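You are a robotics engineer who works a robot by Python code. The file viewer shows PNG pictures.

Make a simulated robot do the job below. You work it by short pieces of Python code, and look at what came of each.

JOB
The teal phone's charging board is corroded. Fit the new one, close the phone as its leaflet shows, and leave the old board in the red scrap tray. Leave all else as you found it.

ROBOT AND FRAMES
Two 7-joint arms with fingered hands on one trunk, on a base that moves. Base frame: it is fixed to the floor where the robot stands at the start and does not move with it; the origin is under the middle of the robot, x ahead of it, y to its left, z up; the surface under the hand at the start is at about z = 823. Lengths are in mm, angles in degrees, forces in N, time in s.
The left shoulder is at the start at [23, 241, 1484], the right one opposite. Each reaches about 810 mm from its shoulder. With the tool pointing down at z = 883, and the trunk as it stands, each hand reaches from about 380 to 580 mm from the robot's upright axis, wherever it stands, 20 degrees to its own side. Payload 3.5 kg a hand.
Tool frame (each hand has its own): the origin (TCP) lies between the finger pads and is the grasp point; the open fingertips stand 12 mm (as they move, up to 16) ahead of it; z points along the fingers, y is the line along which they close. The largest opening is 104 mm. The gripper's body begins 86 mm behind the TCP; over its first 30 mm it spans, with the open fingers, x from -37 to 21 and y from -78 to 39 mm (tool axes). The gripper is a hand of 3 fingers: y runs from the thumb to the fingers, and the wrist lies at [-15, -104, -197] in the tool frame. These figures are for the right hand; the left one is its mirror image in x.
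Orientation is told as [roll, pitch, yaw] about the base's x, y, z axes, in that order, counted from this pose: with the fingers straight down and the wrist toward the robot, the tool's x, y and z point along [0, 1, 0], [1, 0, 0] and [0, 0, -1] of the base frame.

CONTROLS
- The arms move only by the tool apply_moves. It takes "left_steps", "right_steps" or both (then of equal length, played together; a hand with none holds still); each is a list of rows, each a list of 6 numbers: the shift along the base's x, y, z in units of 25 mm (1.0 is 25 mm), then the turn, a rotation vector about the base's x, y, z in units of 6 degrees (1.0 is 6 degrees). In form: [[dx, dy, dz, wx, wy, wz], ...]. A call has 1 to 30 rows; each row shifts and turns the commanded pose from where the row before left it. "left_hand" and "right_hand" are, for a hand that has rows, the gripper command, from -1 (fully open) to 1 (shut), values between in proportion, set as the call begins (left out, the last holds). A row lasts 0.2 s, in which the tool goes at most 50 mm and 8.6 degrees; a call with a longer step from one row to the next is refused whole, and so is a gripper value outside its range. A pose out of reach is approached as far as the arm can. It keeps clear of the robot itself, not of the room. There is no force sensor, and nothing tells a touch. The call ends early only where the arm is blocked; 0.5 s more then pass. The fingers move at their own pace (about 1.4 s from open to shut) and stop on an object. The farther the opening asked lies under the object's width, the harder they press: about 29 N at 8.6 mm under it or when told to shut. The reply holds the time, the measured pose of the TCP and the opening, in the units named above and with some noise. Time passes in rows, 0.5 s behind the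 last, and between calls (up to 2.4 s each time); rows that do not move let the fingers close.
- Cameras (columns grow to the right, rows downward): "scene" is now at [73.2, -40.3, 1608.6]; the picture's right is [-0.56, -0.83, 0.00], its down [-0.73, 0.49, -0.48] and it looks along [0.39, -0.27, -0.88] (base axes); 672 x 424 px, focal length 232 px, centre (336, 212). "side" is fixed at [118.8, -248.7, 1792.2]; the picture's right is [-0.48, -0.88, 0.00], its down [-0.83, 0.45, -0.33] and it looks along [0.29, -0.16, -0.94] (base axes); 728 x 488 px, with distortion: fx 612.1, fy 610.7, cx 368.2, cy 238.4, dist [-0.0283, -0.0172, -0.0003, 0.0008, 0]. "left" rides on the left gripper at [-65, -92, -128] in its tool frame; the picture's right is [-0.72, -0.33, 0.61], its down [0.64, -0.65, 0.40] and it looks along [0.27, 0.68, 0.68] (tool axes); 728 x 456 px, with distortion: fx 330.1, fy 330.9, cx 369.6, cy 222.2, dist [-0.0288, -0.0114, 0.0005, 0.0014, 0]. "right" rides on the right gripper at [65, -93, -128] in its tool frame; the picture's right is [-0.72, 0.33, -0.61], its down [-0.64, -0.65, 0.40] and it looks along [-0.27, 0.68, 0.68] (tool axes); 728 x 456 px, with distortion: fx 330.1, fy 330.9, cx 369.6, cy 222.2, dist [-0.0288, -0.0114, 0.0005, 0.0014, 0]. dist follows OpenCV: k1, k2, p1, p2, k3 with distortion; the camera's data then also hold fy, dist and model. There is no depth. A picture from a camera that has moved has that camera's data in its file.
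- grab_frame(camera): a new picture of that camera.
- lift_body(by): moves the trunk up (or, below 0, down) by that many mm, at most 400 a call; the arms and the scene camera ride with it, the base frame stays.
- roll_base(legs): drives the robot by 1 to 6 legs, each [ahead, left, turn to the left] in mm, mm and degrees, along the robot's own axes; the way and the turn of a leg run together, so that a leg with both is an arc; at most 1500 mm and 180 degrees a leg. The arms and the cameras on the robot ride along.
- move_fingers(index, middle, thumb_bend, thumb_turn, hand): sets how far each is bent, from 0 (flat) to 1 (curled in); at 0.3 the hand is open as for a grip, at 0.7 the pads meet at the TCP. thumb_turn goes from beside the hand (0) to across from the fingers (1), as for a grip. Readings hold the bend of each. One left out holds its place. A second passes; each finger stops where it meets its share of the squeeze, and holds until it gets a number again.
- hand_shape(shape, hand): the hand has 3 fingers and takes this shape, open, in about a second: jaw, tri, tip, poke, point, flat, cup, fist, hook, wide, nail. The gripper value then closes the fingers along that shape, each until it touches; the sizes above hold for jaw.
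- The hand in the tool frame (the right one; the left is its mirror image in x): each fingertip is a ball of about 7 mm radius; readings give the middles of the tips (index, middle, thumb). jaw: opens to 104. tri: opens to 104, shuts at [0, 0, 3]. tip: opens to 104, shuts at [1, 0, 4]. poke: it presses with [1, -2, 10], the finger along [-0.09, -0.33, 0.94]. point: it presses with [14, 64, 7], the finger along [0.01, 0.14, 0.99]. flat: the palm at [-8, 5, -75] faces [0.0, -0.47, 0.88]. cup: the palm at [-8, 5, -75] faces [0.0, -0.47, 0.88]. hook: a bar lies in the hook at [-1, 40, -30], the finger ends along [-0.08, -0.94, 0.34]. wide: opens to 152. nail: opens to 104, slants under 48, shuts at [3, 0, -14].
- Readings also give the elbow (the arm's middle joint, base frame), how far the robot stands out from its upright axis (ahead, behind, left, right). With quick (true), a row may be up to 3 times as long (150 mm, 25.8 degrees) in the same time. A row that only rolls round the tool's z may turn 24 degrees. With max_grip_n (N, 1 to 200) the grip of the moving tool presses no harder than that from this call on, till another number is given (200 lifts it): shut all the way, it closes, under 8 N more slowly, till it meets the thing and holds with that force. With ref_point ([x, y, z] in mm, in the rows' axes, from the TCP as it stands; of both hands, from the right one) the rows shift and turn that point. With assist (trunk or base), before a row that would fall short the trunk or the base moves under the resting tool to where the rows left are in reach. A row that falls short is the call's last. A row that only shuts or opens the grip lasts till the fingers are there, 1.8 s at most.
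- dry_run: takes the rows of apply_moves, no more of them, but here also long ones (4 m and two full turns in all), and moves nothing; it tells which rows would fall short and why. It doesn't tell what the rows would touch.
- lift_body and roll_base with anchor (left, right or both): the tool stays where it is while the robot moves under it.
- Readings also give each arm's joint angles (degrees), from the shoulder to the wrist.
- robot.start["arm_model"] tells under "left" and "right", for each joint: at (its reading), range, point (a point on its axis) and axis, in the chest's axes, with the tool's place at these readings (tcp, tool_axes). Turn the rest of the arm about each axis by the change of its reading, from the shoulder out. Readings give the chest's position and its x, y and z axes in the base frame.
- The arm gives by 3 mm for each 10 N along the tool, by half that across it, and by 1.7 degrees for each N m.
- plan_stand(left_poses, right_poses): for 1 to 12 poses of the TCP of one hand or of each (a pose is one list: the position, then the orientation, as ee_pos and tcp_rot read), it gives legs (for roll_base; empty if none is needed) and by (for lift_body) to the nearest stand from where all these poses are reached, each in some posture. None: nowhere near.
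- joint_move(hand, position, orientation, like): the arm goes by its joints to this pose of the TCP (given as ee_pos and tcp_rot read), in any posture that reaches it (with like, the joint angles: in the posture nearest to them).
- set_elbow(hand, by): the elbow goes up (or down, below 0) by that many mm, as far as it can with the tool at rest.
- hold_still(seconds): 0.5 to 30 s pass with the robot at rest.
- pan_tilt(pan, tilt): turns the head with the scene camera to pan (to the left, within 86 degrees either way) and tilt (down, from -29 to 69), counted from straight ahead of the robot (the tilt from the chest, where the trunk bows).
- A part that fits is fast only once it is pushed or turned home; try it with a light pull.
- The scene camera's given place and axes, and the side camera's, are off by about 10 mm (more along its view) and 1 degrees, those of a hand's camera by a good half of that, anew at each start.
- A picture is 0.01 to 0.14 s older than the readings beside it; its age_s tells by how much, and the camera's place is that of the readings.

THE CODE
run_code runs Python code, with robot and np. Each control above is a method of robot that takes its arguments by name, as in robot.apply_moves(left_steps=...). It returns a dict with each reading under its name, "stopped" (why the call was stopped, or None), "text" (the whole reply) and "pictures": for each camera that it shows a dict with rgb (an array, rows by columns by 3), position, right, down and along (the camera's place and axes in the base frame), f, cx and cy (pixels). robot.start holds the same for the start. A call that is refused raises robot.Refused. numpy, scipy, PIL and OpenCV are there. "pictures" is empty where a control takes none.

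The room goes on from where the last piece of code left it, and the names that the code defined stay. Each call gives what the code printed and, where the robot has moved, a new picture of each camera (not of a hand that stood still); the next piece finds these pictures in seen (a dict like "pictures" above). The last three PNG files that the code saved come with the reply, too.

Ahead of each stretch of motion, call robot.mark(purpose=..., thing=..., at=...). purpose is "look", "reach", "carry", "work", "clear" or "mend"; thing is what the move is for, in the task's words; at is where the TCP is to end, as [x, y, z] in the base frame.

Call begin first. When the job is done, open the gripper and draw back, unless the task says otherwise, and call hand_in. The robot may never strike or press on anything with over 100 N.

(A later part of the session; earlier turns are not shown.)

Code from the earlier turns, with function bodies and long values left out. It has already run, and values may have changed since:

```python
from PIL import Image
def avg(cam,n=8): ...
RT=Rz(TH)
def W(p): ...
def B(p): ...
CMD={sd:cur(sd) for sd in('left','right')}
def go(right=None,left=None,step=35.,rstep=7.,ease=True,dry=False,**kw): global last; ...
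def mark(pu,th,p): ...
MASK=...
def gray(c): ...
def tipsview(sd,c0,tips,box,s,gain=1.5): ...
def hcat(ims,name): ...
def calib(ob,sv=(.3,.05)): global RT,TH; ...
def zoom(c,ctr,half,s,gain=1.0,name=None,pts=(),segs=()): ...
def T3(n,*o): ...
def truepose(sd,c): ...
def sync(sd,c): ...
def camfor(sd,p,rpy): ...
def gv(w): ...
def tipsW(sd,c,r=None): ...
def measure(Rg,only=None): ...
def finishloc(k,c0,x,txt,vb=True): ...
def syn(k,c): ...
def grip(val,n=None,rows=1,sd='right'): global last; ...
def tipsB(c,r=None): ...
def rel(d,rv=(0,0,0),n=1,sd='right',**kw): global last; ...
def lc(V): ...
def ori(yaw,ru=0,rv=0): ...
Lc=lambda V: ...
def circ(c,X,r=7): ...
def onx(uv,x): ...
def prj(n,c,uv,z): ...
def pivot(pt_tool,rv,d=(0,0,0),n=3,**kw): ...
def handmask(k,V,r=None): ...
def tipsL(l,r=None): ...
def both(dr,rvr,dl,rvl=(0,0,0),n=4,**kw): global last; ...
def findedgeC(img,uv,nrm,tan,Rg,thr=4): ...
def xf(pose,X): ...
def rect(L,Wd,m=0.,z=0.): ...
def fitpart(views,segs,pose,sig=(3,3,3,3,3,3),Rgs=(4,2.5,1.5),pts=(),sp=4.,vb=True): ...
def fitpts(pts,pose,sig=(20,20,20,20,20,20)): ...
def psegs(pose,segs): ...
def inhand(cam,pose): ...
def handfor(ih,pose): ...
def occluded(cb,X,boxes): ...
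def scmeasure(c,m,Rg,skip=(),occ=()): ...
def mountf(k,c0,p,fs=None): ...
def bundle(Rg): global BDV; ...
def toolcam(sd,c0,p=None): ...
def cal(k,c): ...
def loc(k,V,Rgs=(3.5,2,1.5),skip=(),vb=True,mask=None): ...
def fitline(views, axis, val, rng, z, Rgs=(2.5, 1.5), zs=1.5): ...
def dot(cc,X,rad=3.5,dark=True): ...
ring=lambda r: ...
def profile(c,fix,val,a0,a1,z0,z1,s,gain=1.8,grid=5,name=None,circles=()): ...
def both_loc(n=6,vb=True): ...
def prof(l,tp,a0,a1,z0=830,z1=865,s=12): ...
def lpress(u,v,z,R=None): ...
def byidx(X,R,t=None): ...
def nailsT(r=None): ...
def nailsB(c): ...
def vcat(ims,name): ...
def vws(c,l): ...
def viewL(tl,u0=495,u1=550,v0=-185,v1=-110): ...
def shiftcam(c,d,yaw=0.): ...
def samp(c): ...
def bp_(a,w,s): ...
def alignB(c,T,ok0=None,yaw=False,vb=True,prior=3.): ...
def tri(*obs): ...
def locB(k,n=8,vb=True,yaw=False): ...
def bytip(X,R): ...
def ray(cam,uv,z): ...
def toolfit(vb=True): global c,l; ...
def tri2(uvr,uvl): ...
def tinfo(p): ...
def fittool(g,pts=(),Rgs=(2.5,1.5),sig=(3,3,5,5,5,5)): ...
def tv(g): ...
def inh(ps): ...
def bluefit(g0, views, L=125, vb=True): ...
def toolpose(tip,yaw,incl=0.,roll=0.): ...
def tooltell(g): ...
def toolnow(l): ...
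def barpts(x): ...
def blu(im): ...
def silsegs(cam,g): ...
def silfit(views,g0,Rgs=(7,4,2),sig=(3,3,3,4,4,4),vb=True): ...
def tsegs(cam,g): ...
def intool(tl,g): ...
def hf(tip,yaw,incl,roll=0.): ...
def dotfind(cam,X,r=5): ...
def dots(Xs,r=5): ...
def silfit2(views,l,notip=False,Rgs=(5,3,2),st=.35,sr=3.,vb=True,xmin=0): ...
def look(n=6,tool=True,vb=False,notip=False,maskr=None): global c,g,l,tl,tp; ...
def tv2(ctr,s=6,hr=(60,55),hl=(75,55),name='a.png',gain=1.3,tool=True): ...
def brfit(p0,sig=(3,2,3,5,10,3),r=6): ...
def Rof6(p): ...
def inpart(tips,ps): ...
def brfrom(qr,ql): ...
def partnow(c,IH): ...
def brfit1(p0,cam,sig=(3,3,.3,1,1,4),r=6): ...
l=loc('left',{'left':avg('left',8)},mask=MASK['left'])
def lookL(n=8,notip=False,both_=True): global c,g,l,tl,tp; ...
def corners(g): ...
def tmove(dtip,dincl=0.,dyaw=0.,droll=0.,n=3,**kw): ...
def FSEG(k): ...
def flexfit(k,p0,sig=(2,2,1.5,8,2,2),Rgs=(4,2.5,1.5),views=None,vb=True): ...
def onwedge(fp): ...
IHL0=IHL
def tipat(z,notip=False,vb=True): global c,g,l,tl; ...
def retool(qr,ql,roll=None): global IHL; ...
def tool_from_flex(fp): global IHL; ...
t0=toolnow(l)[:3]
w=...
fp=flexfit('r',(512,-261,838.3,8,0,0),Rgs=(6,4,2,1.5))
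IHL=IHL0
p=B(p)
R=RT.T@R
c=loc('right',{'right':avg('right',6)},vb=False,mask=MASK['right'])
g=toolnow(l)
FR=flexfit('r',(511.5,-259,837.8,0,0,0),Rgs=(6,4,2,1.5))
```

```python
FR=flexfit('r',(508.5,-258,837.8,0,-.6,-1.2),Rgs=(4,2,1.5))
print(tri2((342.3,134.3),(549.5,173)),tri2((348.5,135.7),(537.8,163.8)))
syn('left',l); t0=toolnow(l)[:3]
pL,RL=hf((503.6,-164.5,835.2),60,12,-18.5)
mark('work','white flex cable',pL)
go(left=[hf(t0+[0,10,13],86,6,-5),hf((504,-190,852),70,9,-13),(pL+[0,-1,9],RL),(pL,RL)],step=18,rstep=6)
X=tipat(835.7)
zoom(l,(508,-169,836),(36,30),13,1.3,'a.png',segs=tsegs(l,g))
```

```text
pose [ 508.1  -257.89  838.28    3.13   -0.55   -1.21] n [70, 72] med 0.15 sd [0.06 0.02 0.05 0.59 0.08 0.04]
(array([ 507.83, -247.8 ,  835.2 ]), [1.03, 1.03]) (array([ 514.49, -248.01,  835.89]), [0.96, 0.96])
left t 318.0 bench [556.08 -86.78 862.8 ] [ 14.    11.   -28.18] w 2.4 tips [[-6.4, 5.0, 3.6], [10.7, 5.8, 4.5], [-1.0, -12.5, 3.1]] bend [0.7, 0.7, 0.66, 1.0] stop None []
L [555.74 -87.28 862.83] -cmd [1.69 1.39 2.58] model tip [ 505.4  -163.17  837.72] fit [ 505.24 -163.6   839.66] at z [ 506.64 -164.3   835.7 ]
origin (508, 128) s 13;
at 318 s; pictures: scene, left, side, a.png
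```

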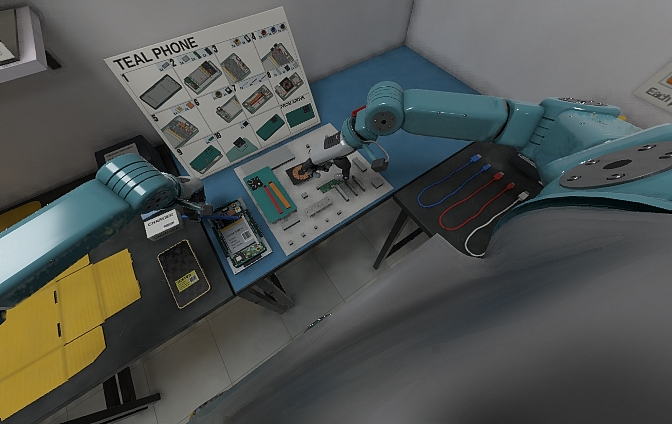

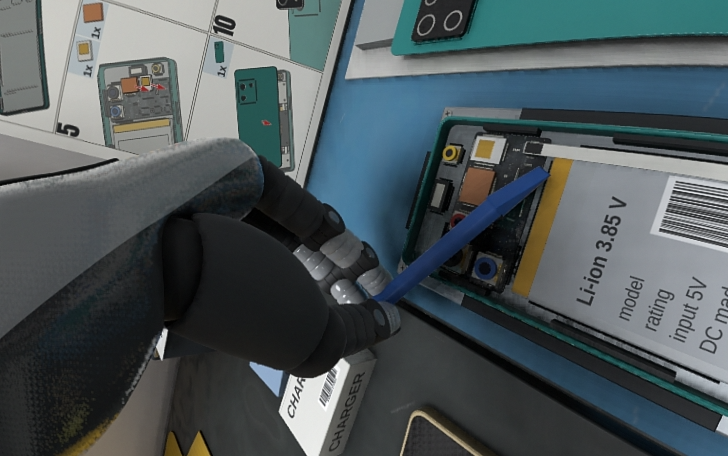

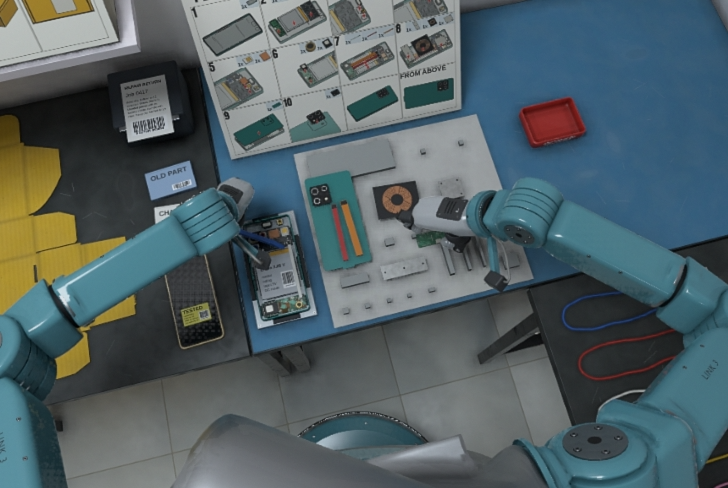

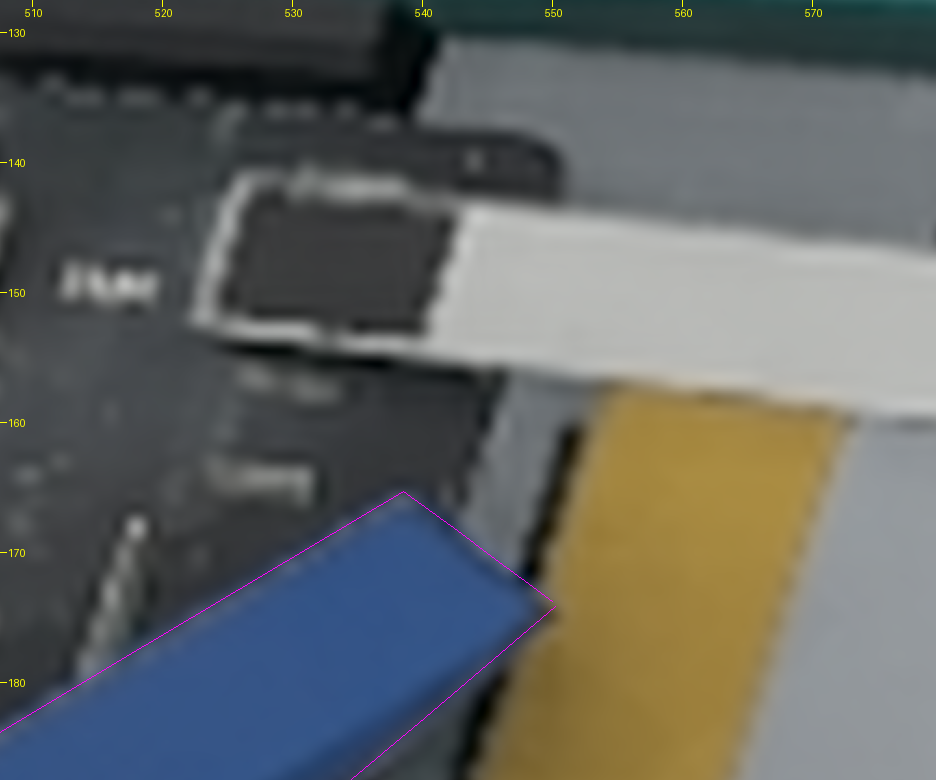

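```python
p,R=CMD['left']; p=B(p); R=RT.T@R
go(left=[(p+[-1.3,-2,-.5],R),(p+[-1.3,-2.5,-3.2],R)],step=3,ease=False)
X=tipat(835.7); a=zoom(l,(508,-169,836),(36,30),11,1.3,segs=tsegs(l,g)); a.save('a.png')
```

```text
left t 318.9 bench [555.39 -91.21 859.1 ] [ 14.    11.   -28.28] w 0.9 tips [[-6.6, 5.1, 3.8], [10.7, 5.8, 4.5], [-1.0, -12.5, 3.1]] bend [0.7, 0.7, 0.66, 1.0] stop None []
L [554.72 -90.98 859.73] -cmd [1.97 0.18 2.68] model tip [ 504.35 -166.8   834.49] fit [ 504.18 -167.62  837.29] at z [ 504.75 -167.9   835.7 ]
origin (501, 134) s 11;
at 319 s; pictures: scene, left, side, a.png
```

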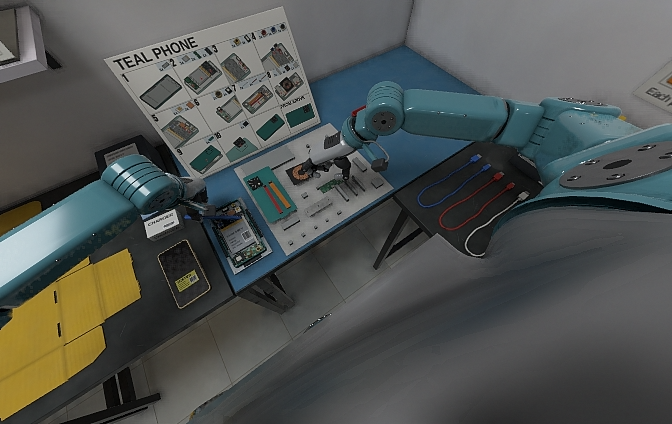

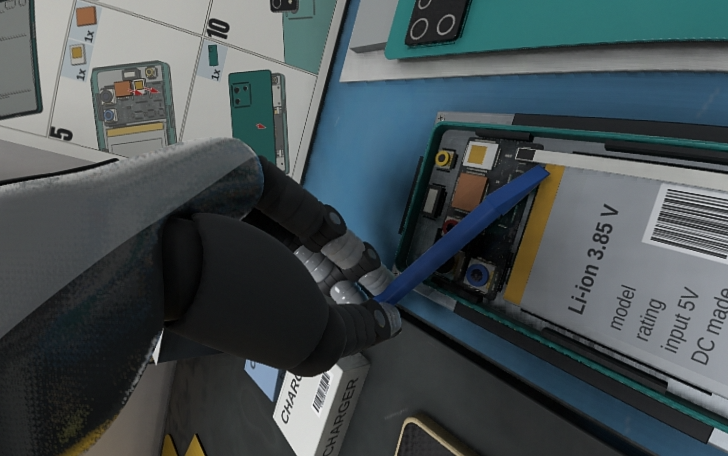

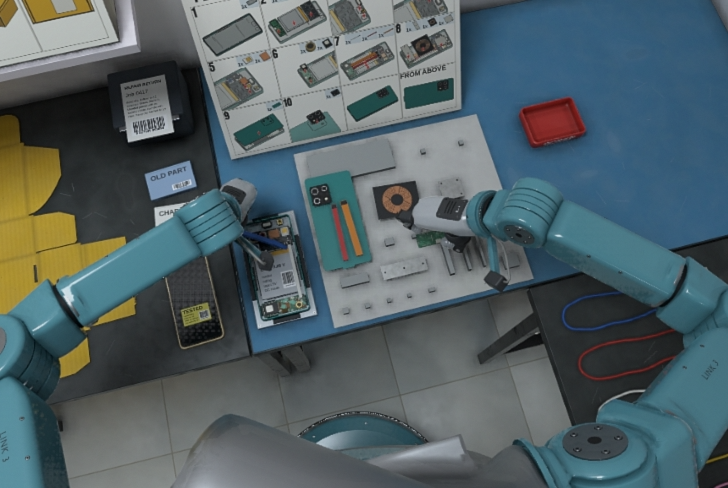

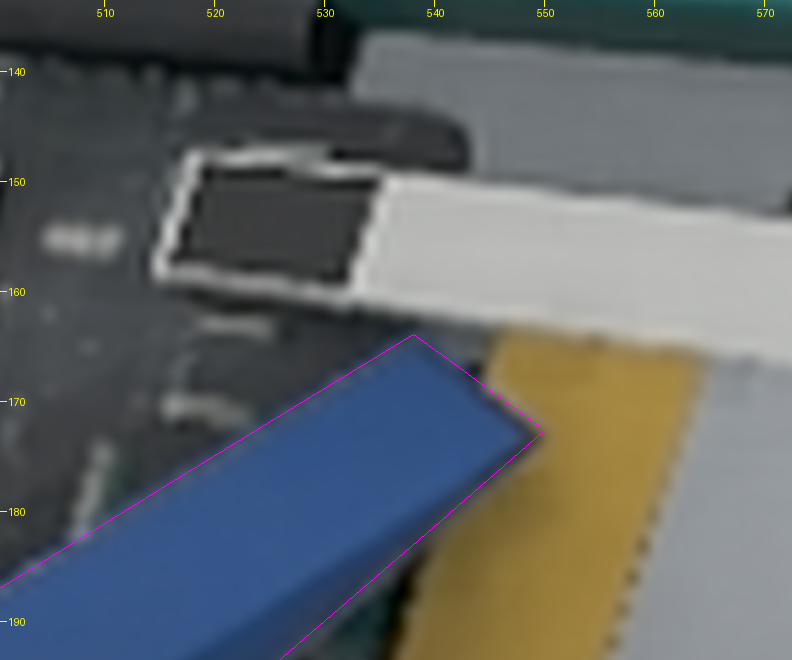

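```python
rel((2.0,-2.3,-.3),n=2,sd='left')
X=tipat(835.5,5); a=zoom(l,(508,-169,836),(36,30),11,1.3,segs=tsegs(l,g)); a.save('a.png')
```

```text
left t 319.6 bench [557.91 -92.51 858.  ] [ 14.    11.   -28.28] w 0.9 tips [[-6.6, 5.1, 3.8], [10.7, 5.8, 4.5], [-1.0, -12.5, 3.1]] bend [0.7, 0.7, 0.66, 1.0] stop None []
L [556.56 -92.34 859.41] -cmd [1.81 1.13 2.65] model tip [ 506.19 -168.19  834.25] fit [ 505.16 -168.37  836.83] at z [ 505.62 -168.6   835.5 ]
origin (504, 138) s 11;
at 320 s; pictures: scene, side, a.png
```

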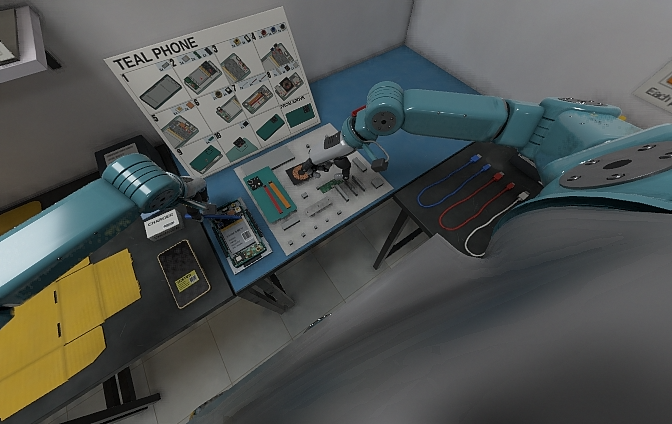

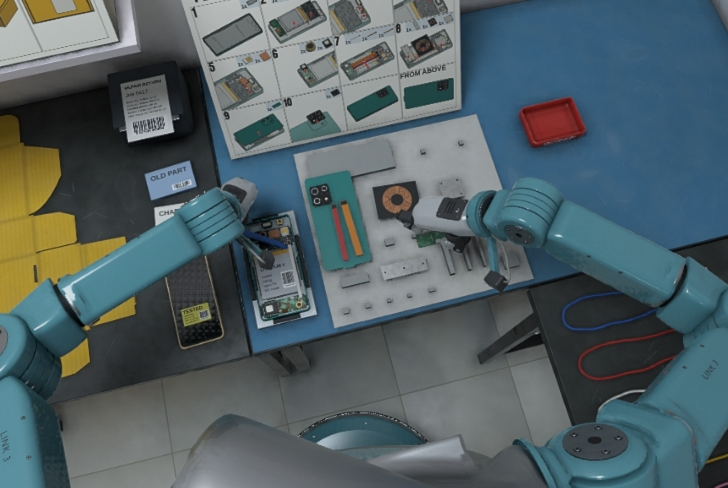

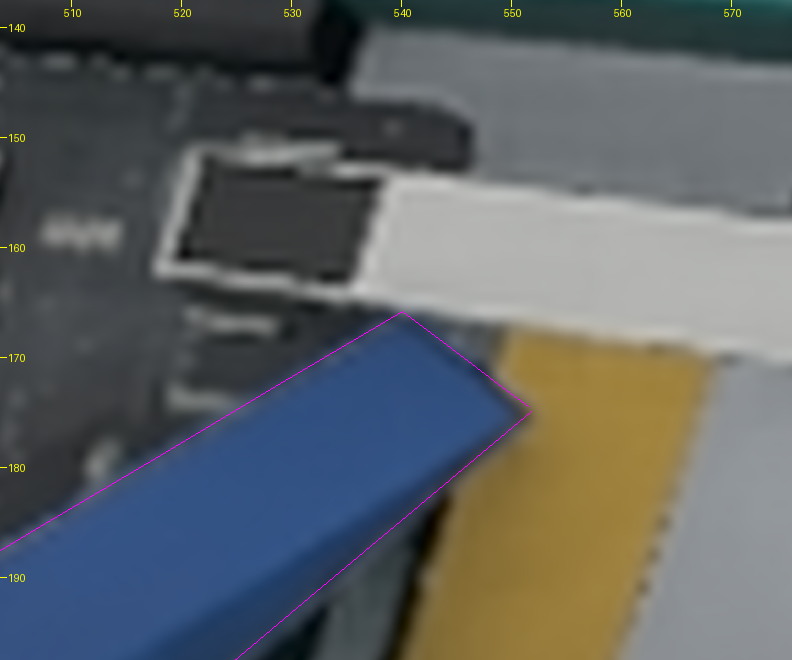

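```python
rel((.7,-2.0,0),n=2,sd='left')
X=tipat(835.5,5); a=zoom(l,(508,-169,836),(36,30),11,1.3,segs=tsegs(l,g)); a.save('a.png')
```

```text
left t 320.2 bench [558.71 -94.78 858.8 ] [ 14.    11.   -28.18] w 0.9 tips [[-6.6, 5.1, 3.8], [10.7, 5.8, 4.5], [-1.0, -12.5, 3.1]] bend [0.7, 0.7, 0.66, 1.0] stop None []
L [557.84 -94.27 858.57] -cmd [2.38 1.2  1.82] model tip [ 507.5  -170.16  833.44] fit [ 506.68 -170.34  835.72] at z [ 506.75 -170.38  835.5 ]
origin (505, 143) s 11;
at 320 s; pictures: scene, side, a.png
```

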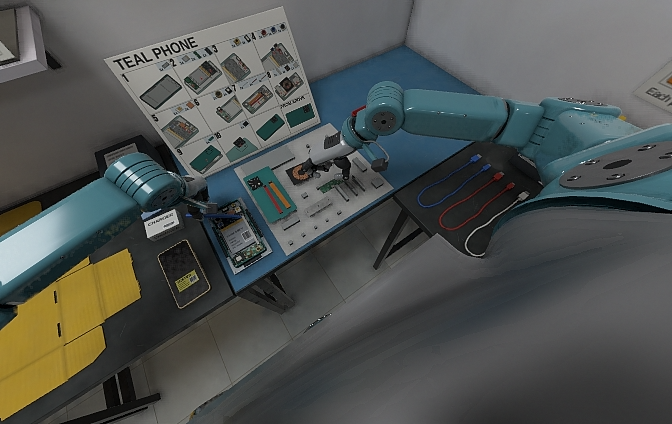

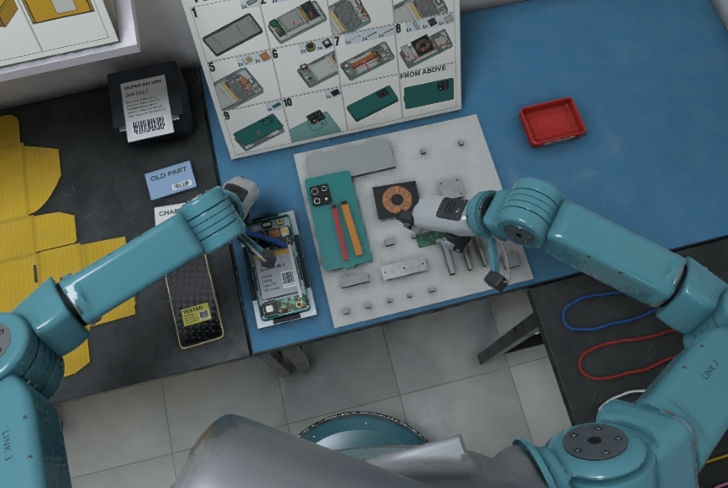

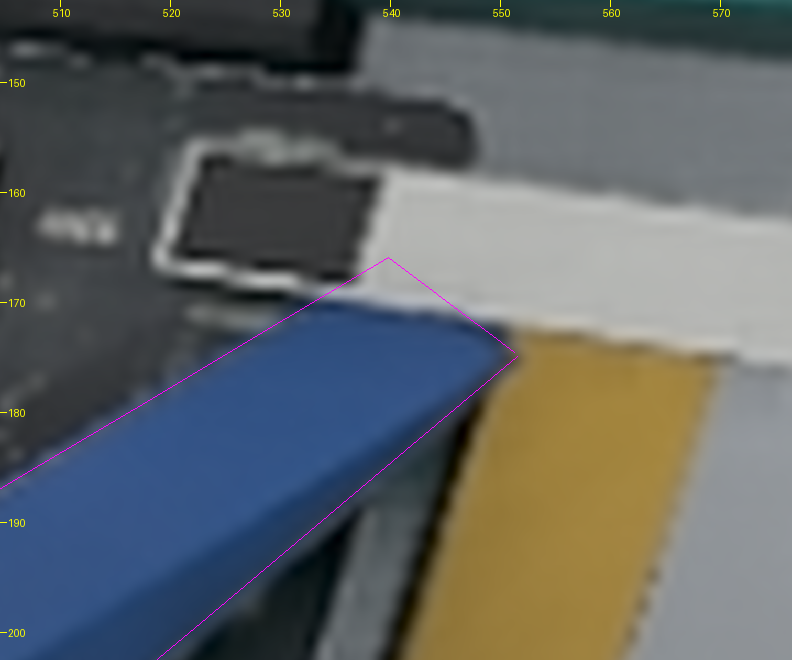

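```python
tmove((-1.5,-.7,.3),0,0,14,n=4)
X=tipat(835.8,7); c=loc('right',{'right':avg('right',6)},vb=False,mask=MASK['right'])
hcat([zoom(l,(508,-170,836),(40,32),11,1.1,segs=tsegs(l,g)),zoom(c,(468,-170,836),(70,40),6,1.1)],'a.png')
```

```text
left t 321.3 bench [554.74 -95.   861.1 ] [ 14.    -2.5  -31.38] w 0.8 tips [[-6.6, 5.1, 3.8], [10.7, 5.8, 4.5], [-1.0, -12.5, 3.1]] bend [0.7, 0.7, 0.66, 1.0] stop None []
L [554.37 -95.1  860.66] -cmd [1.87 0.52 2.41] model tip [ 505.1  -171.22  834.15] fit [ 503.75 -171.5   837.64] at z [ 504.87 -172.15  835.8 ]
origin (495, 141) s 11; origin (220, 16) s 6;
at 321 s; pictures: scene, left, side, a.png
```

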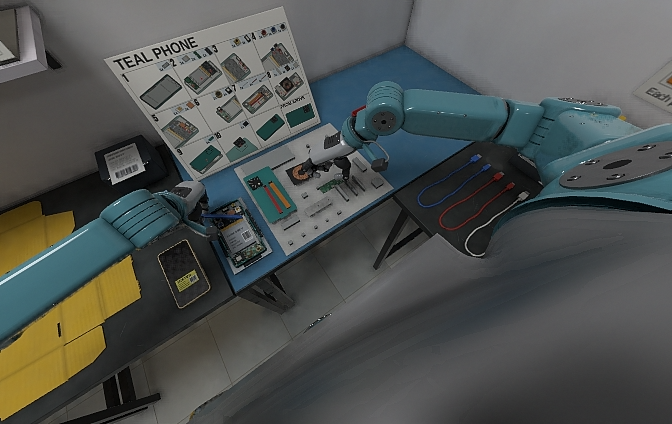

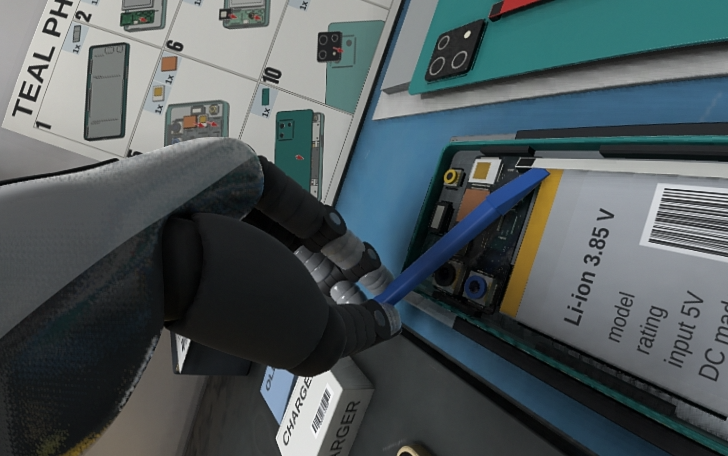

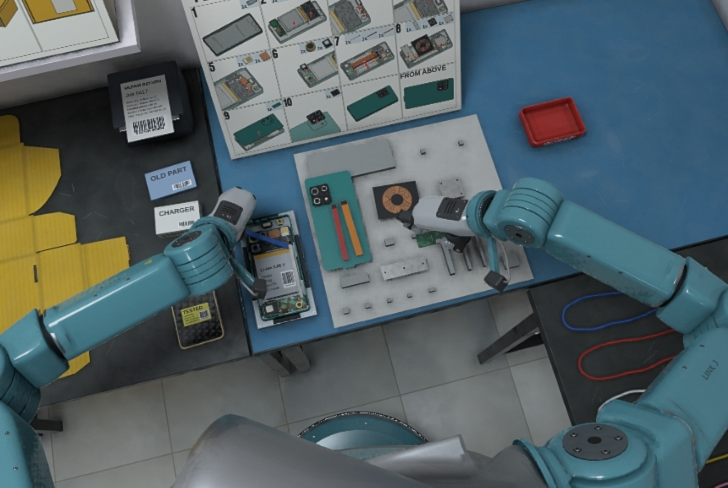

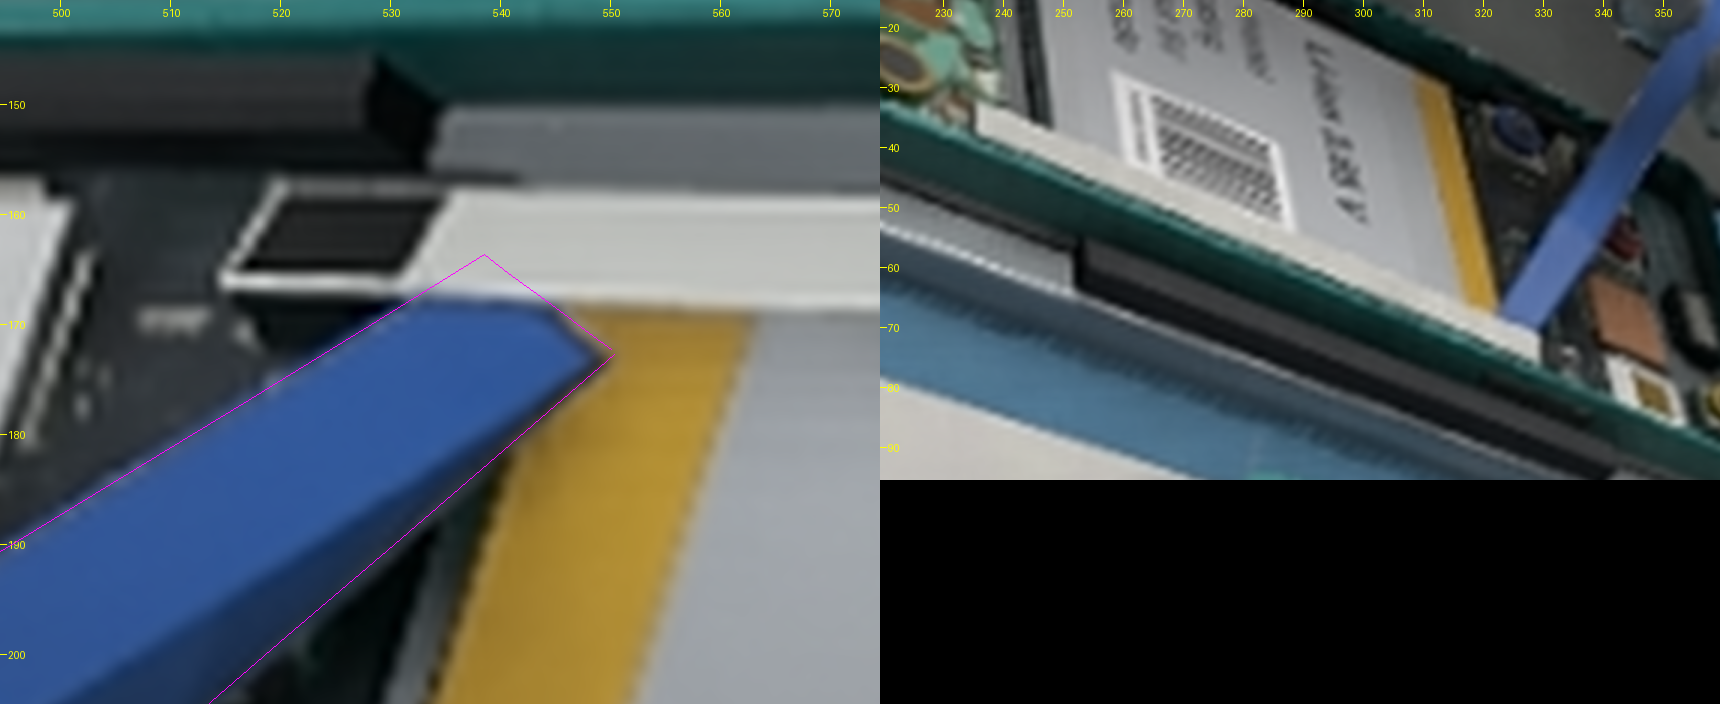

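```python
syn('left',l); tooltell(toolnow(l))
w=[hf((498,-172,834.4),70,10,-4.6),hf((486,-172.8,834.5),82,7.5,-4.6)]
go(left=w,step=10,rstep=4.5)
X=tipat(835.8,7); c=loc('right',{'right':avg('right',6)},vb=False,mask=MASK['right'])
fp=flexfit('w',(467.6,-174,837,25,0,0),views=[(l,None)],sig=(2,2,.3,8,.5,1))
hcat([zoom(l,(486,-172,836),(60,45),8,1.1,segs=psegs(fp,FSEG('w'))+tsegs(l,g)),zoom(c,(468,-170,836),(70,40),6,1.1,segs=psegs(fp,FSEG('w')))],'a.png')
```

```text
tool tip [ 505.1  -171.22  834.15] yaw 59.8 incl 12.2 roll -4.8
left t 323.1 bench [503.66 -81.   853.4 ] [ 9.6  -3.   -8.88] w 0.8 tips [[-6.6, 5.1, 3.8], [12.1, 6.0, 3.6], [-1.0, -12.5, 3.1]] bend [0.7, 0.7, 0.66, 1.0] stop None []
L [503.13 -81.54 853.76] -cmd [0.04 0.33 0.21] model tip [ 486.45 -172.45  834.23] fit [ 485.13 -172.9   837.81] at z [ 486.55 -173.26  835.8 ]
pose [ 466.82 -173.74  837.     21.55   -0.11   -0.06] n [65] med 0.11 sd [0.55 0.06 0.3  0.69 0.47 0.18]
origin (483, 126) s 8; origin (220, 16) s 6;
at 323 s; pictures: scene, left, side, a.png
```

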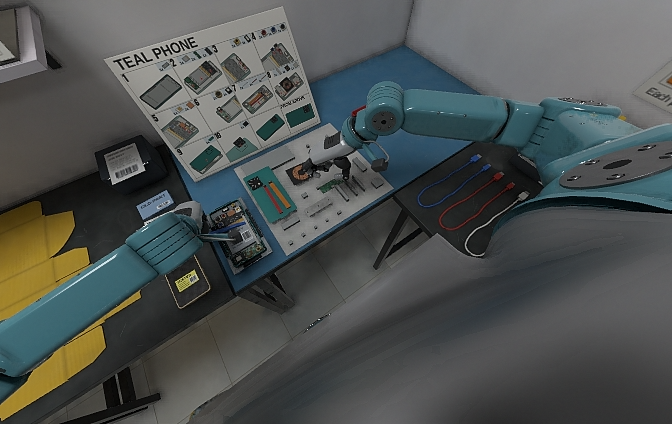

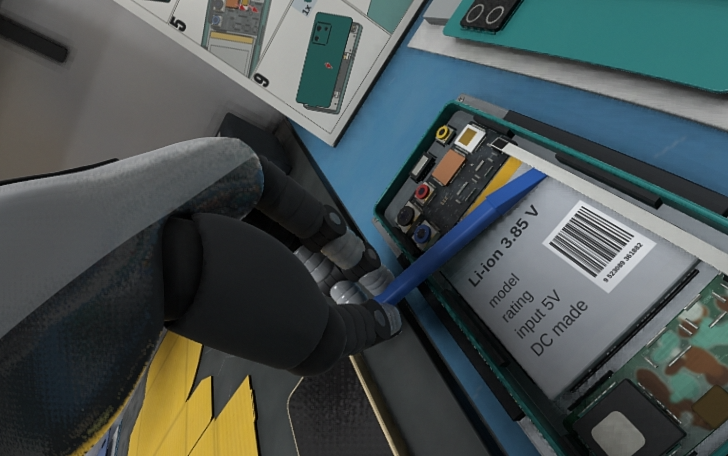

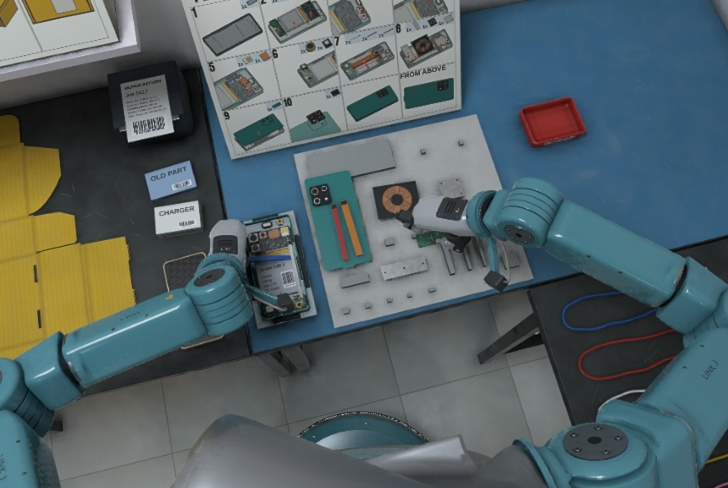

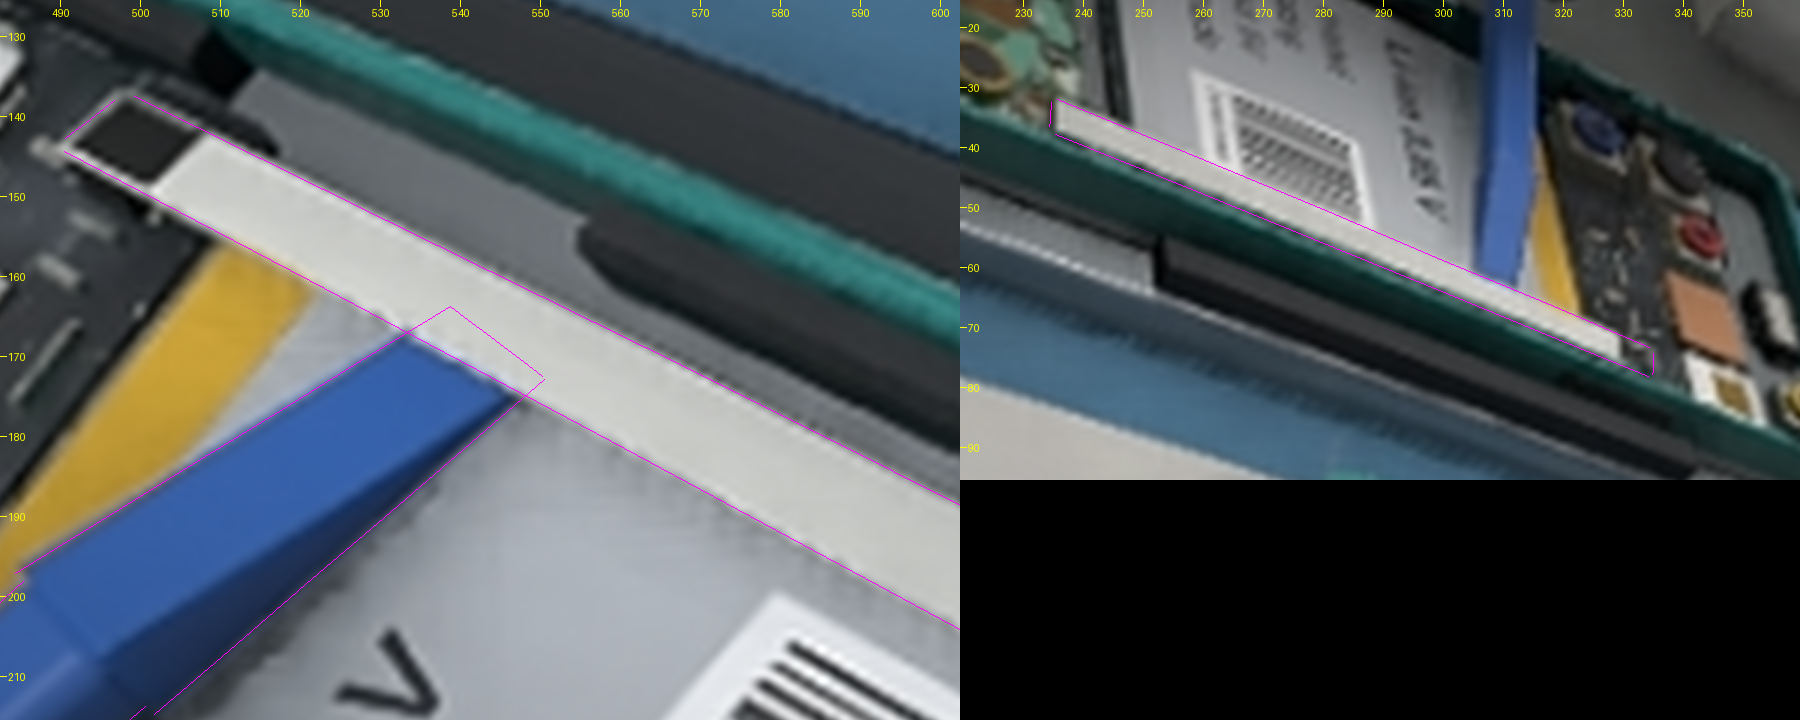

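```python
go(left=[hf((467.6,-174.4,834.7),90,5.8,-4.6)],step=10,rstep=4.5)
X=tipat(835.8,8); c=loc('right',{'right':avg('right',6)},vb=False,mask=MASK['right'])
fp=flexfit('w',(467.6,-174,837,22,0,0),views=[(l,None)],sig=(2,2,.3,8,.5,1))
hcat([zoom(l,(468,-172,836),(150,110),3,1.1,segs=psegs(fp,FSEG('w'))+tsegs(l,g)),zoom(c,(468,-170,836),(70,40),6,1.1,segs=psegs(fp,FSEG('w')))],'a.png')
```

```text
left t 324.6 bench [471.32 -80.76 851.2 ] [ 7.4  -3.1  -0.68] w 0.8 tips [[-6.6, 5.1, 3.8], [12.1, 6.0, 3.6], [-1.0, -12.5, 3.1]] bend [0.7, 0.7, 0.66, 1.0] stop None []
L [471.8  -80.13 850.56] -cmd [-0.06  1.32 -0.44] model tip [ 467.8  -173.17  834.71] fit [ 466.61 -173.55  837.19] at z [ 467.6  -173.71  835.8 ]
pose [ 467.8  -173.55  836.97   22.46   -0.07   -0.32] n [72] med 0.08 sd [0.16 0.04 0.28 0.77 0.26 0.09]
origin (391, 62) s 3; origin (220, 16) s 6;
at 325 s; pictures: scene, left, side, a.png
```

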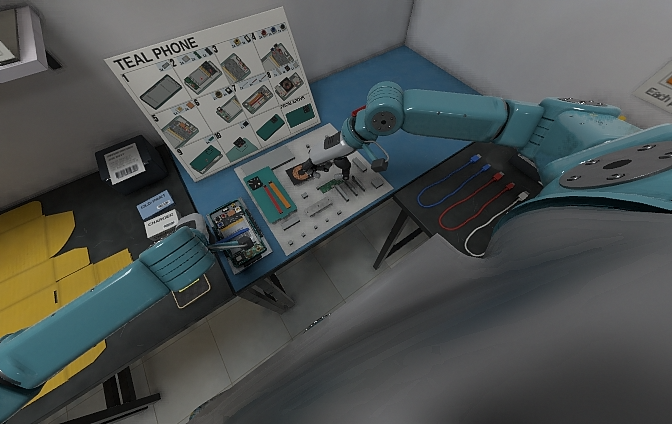

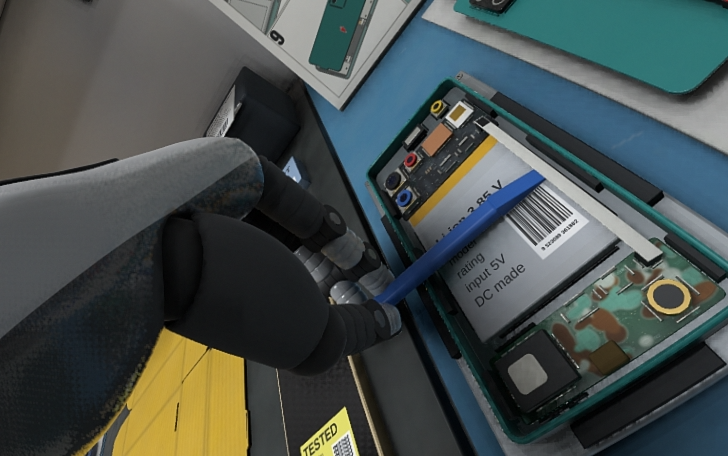

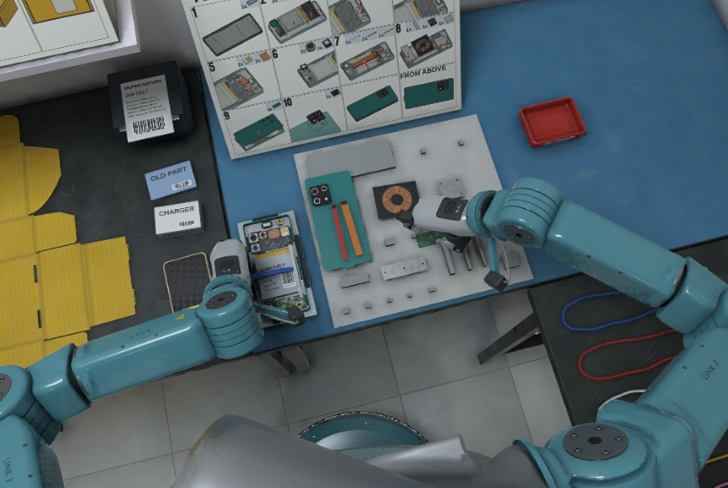

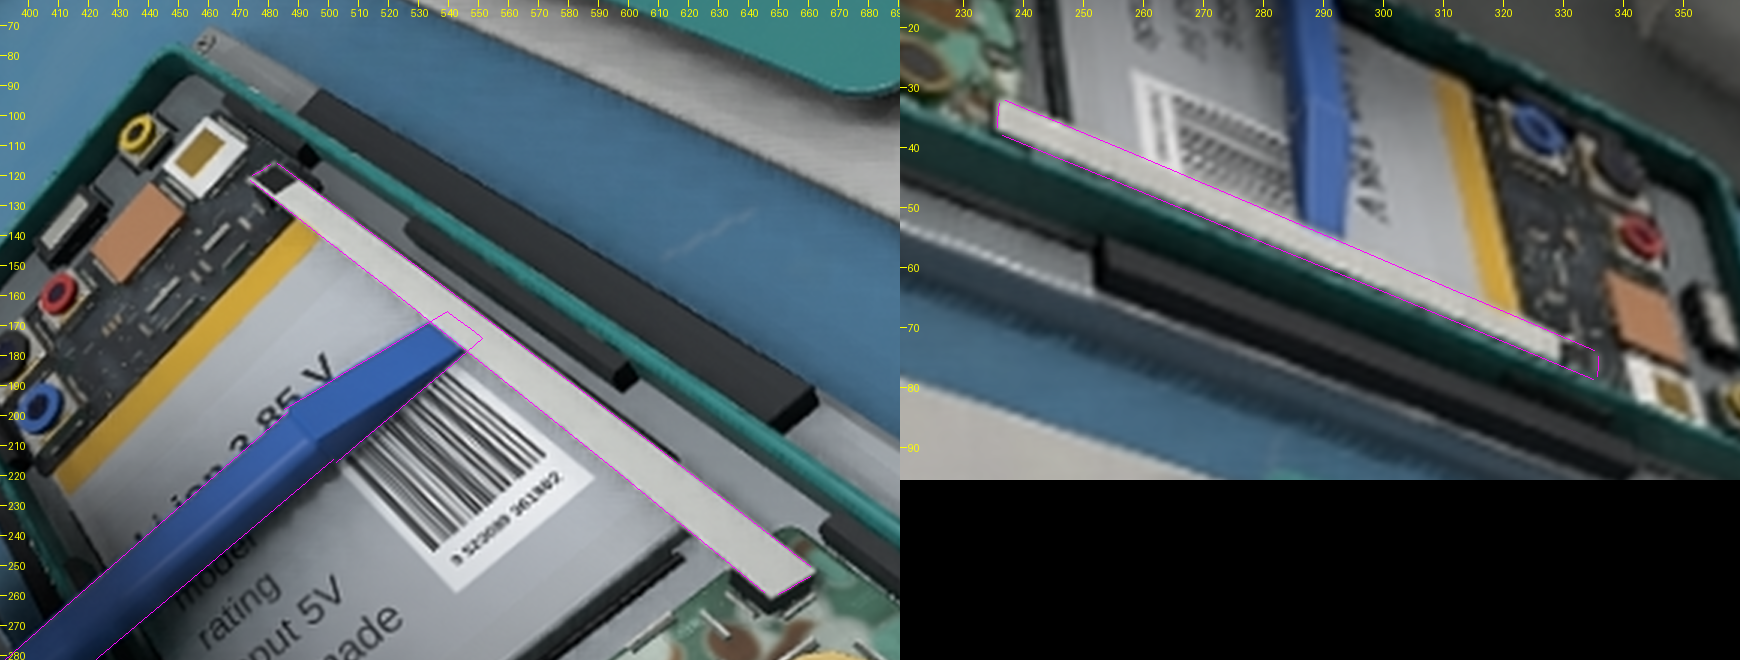

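```python
import inspect
look(notip=True)
tooltell(toolnow(l)); tooltell(g)
zoom(l,(467,-168,836),(150,90),4,1.3,'a.png',segs=tsegs(l,g)); zoom(c,(467,-168,836),(150,70),4,1.3,'b.png')
Image.fromarray(avg('side',4)['rgb']).save('c.png')
```

```text
R [ 449.3  -393.22  888.99] idx [ 463.09 -374.83  903.2 ] th [ 432.63 -410.76  903.58] | L [471.8  -80.13 850.57] -cmd [-0.06  1.32 -0.44]
sil n [35, 57] med 0.28 x [ 0.43 -0.37 -0.18  0.26 -1.79 -0.76] tool tip [ 466.39 -173.93  837.54] yaw 89.5 incl 3.7 roll -4.0
tool tip [ 467.79 -173.17  834.72] yaw 90.1 incl 5.5 roll -4.2
tool tip [ 466.39 -173.93  837.54] yaw 89.5 incl 3.7 roll -4.0
origin (385, 91) s 4; origin (139, -16) s 4;
at 325 s; pictures: a.png, b.png, c.png
```

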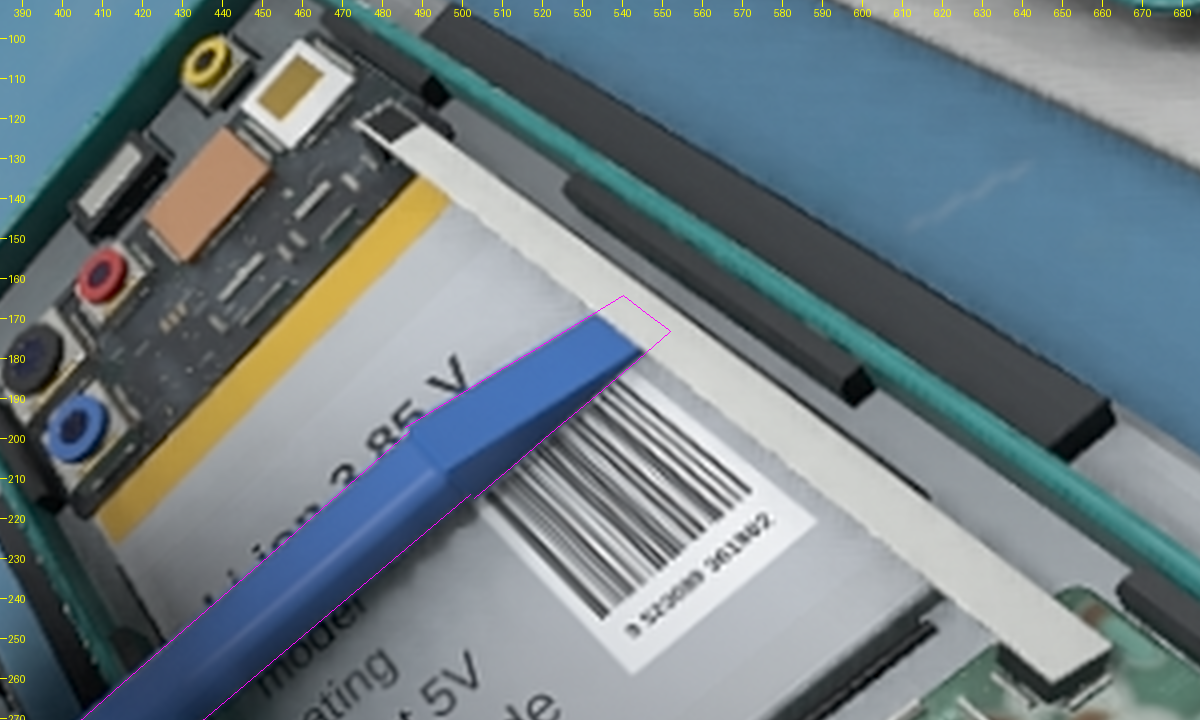

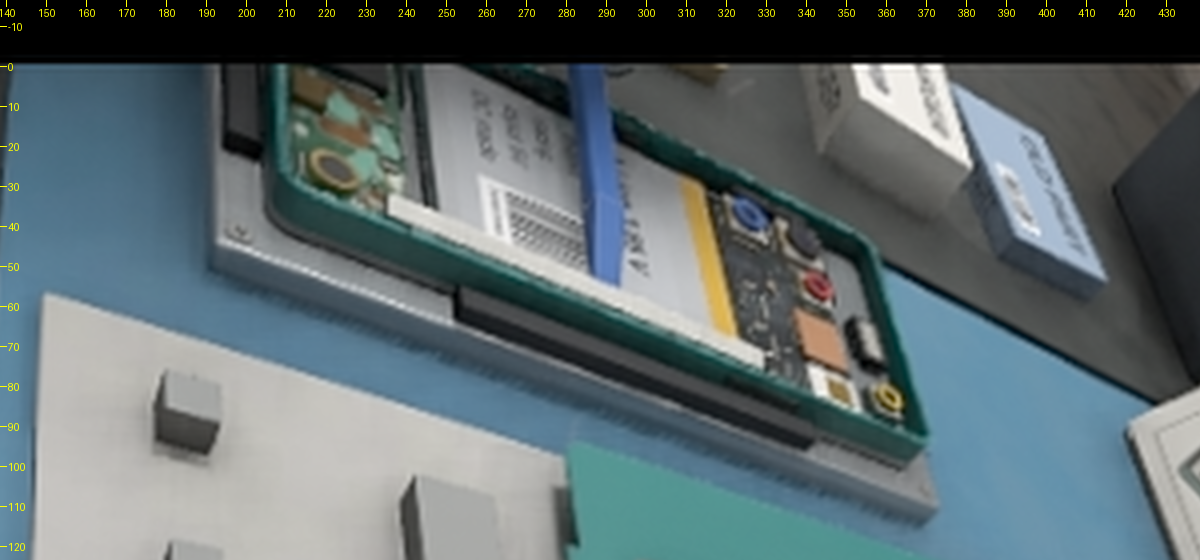

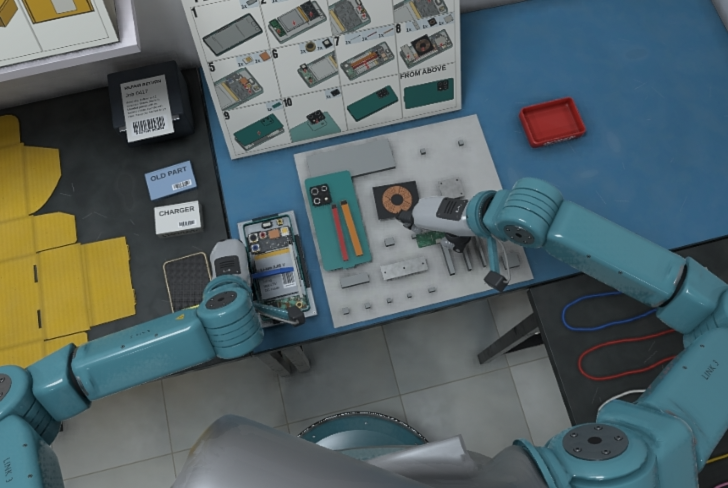

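```python
syn('left',l); t0=toolnow(l)[:3].copy(); print(t0)
seq=[((-.1,-2.0,-.4),5.5),((-.2,-3.6,.3),4.7),((-.2,-5.1,1.9),3),((-.2,-5.8,4.5),.6),((-.2,-6.0,10),-3)]
wp=[hf(t0+np.array(d),90,i,-4.2) for d,i in seq]
mark('work','white flex cable',wp[-1][0])
go(left=wp,step=2.5,ease=False)
lookL(notip=True)
zoom(l,toolnow(l)[:3],(150,90),4,1.3,'a.png',segs=tsegs(l,g)); zoom(c,(467,-172,842),(150,70),4,1.3,'b.png')
```

```text
[ 467.79 -173.17  834.72]
left t 325.8 bench [473.34 -84.88 846.7 ] [-0.7  -3.1  -0.28] w 0.8 tips [[-6.6, 5.1, 3.8], [12.1, 6.0, 3.6], [-1.0, -12.5, 3.1]] bend [0.7, 0.7, 0.66, 1.0] stop None []
L [472.19 -84.52 847.1 ] -cmd [0.38 0.3  0.46] model: tool tip [ 468.12 -178.85  844.17] yaw 90.1 incl -2.4 roll -4.3
sil n [40, 54] med 0.25 x [ 0.18 -0.5  -0.25 -0.26 -1.52  0.19] tool tip [ 468.1  -178.99  846.46] yaw 90.4 incl -3.9 roll -4.5
origin (395, 82) s 4; origin (142, -18) s 4;
at 326 s; pictures: scene, left, side, a.png, b.png
```

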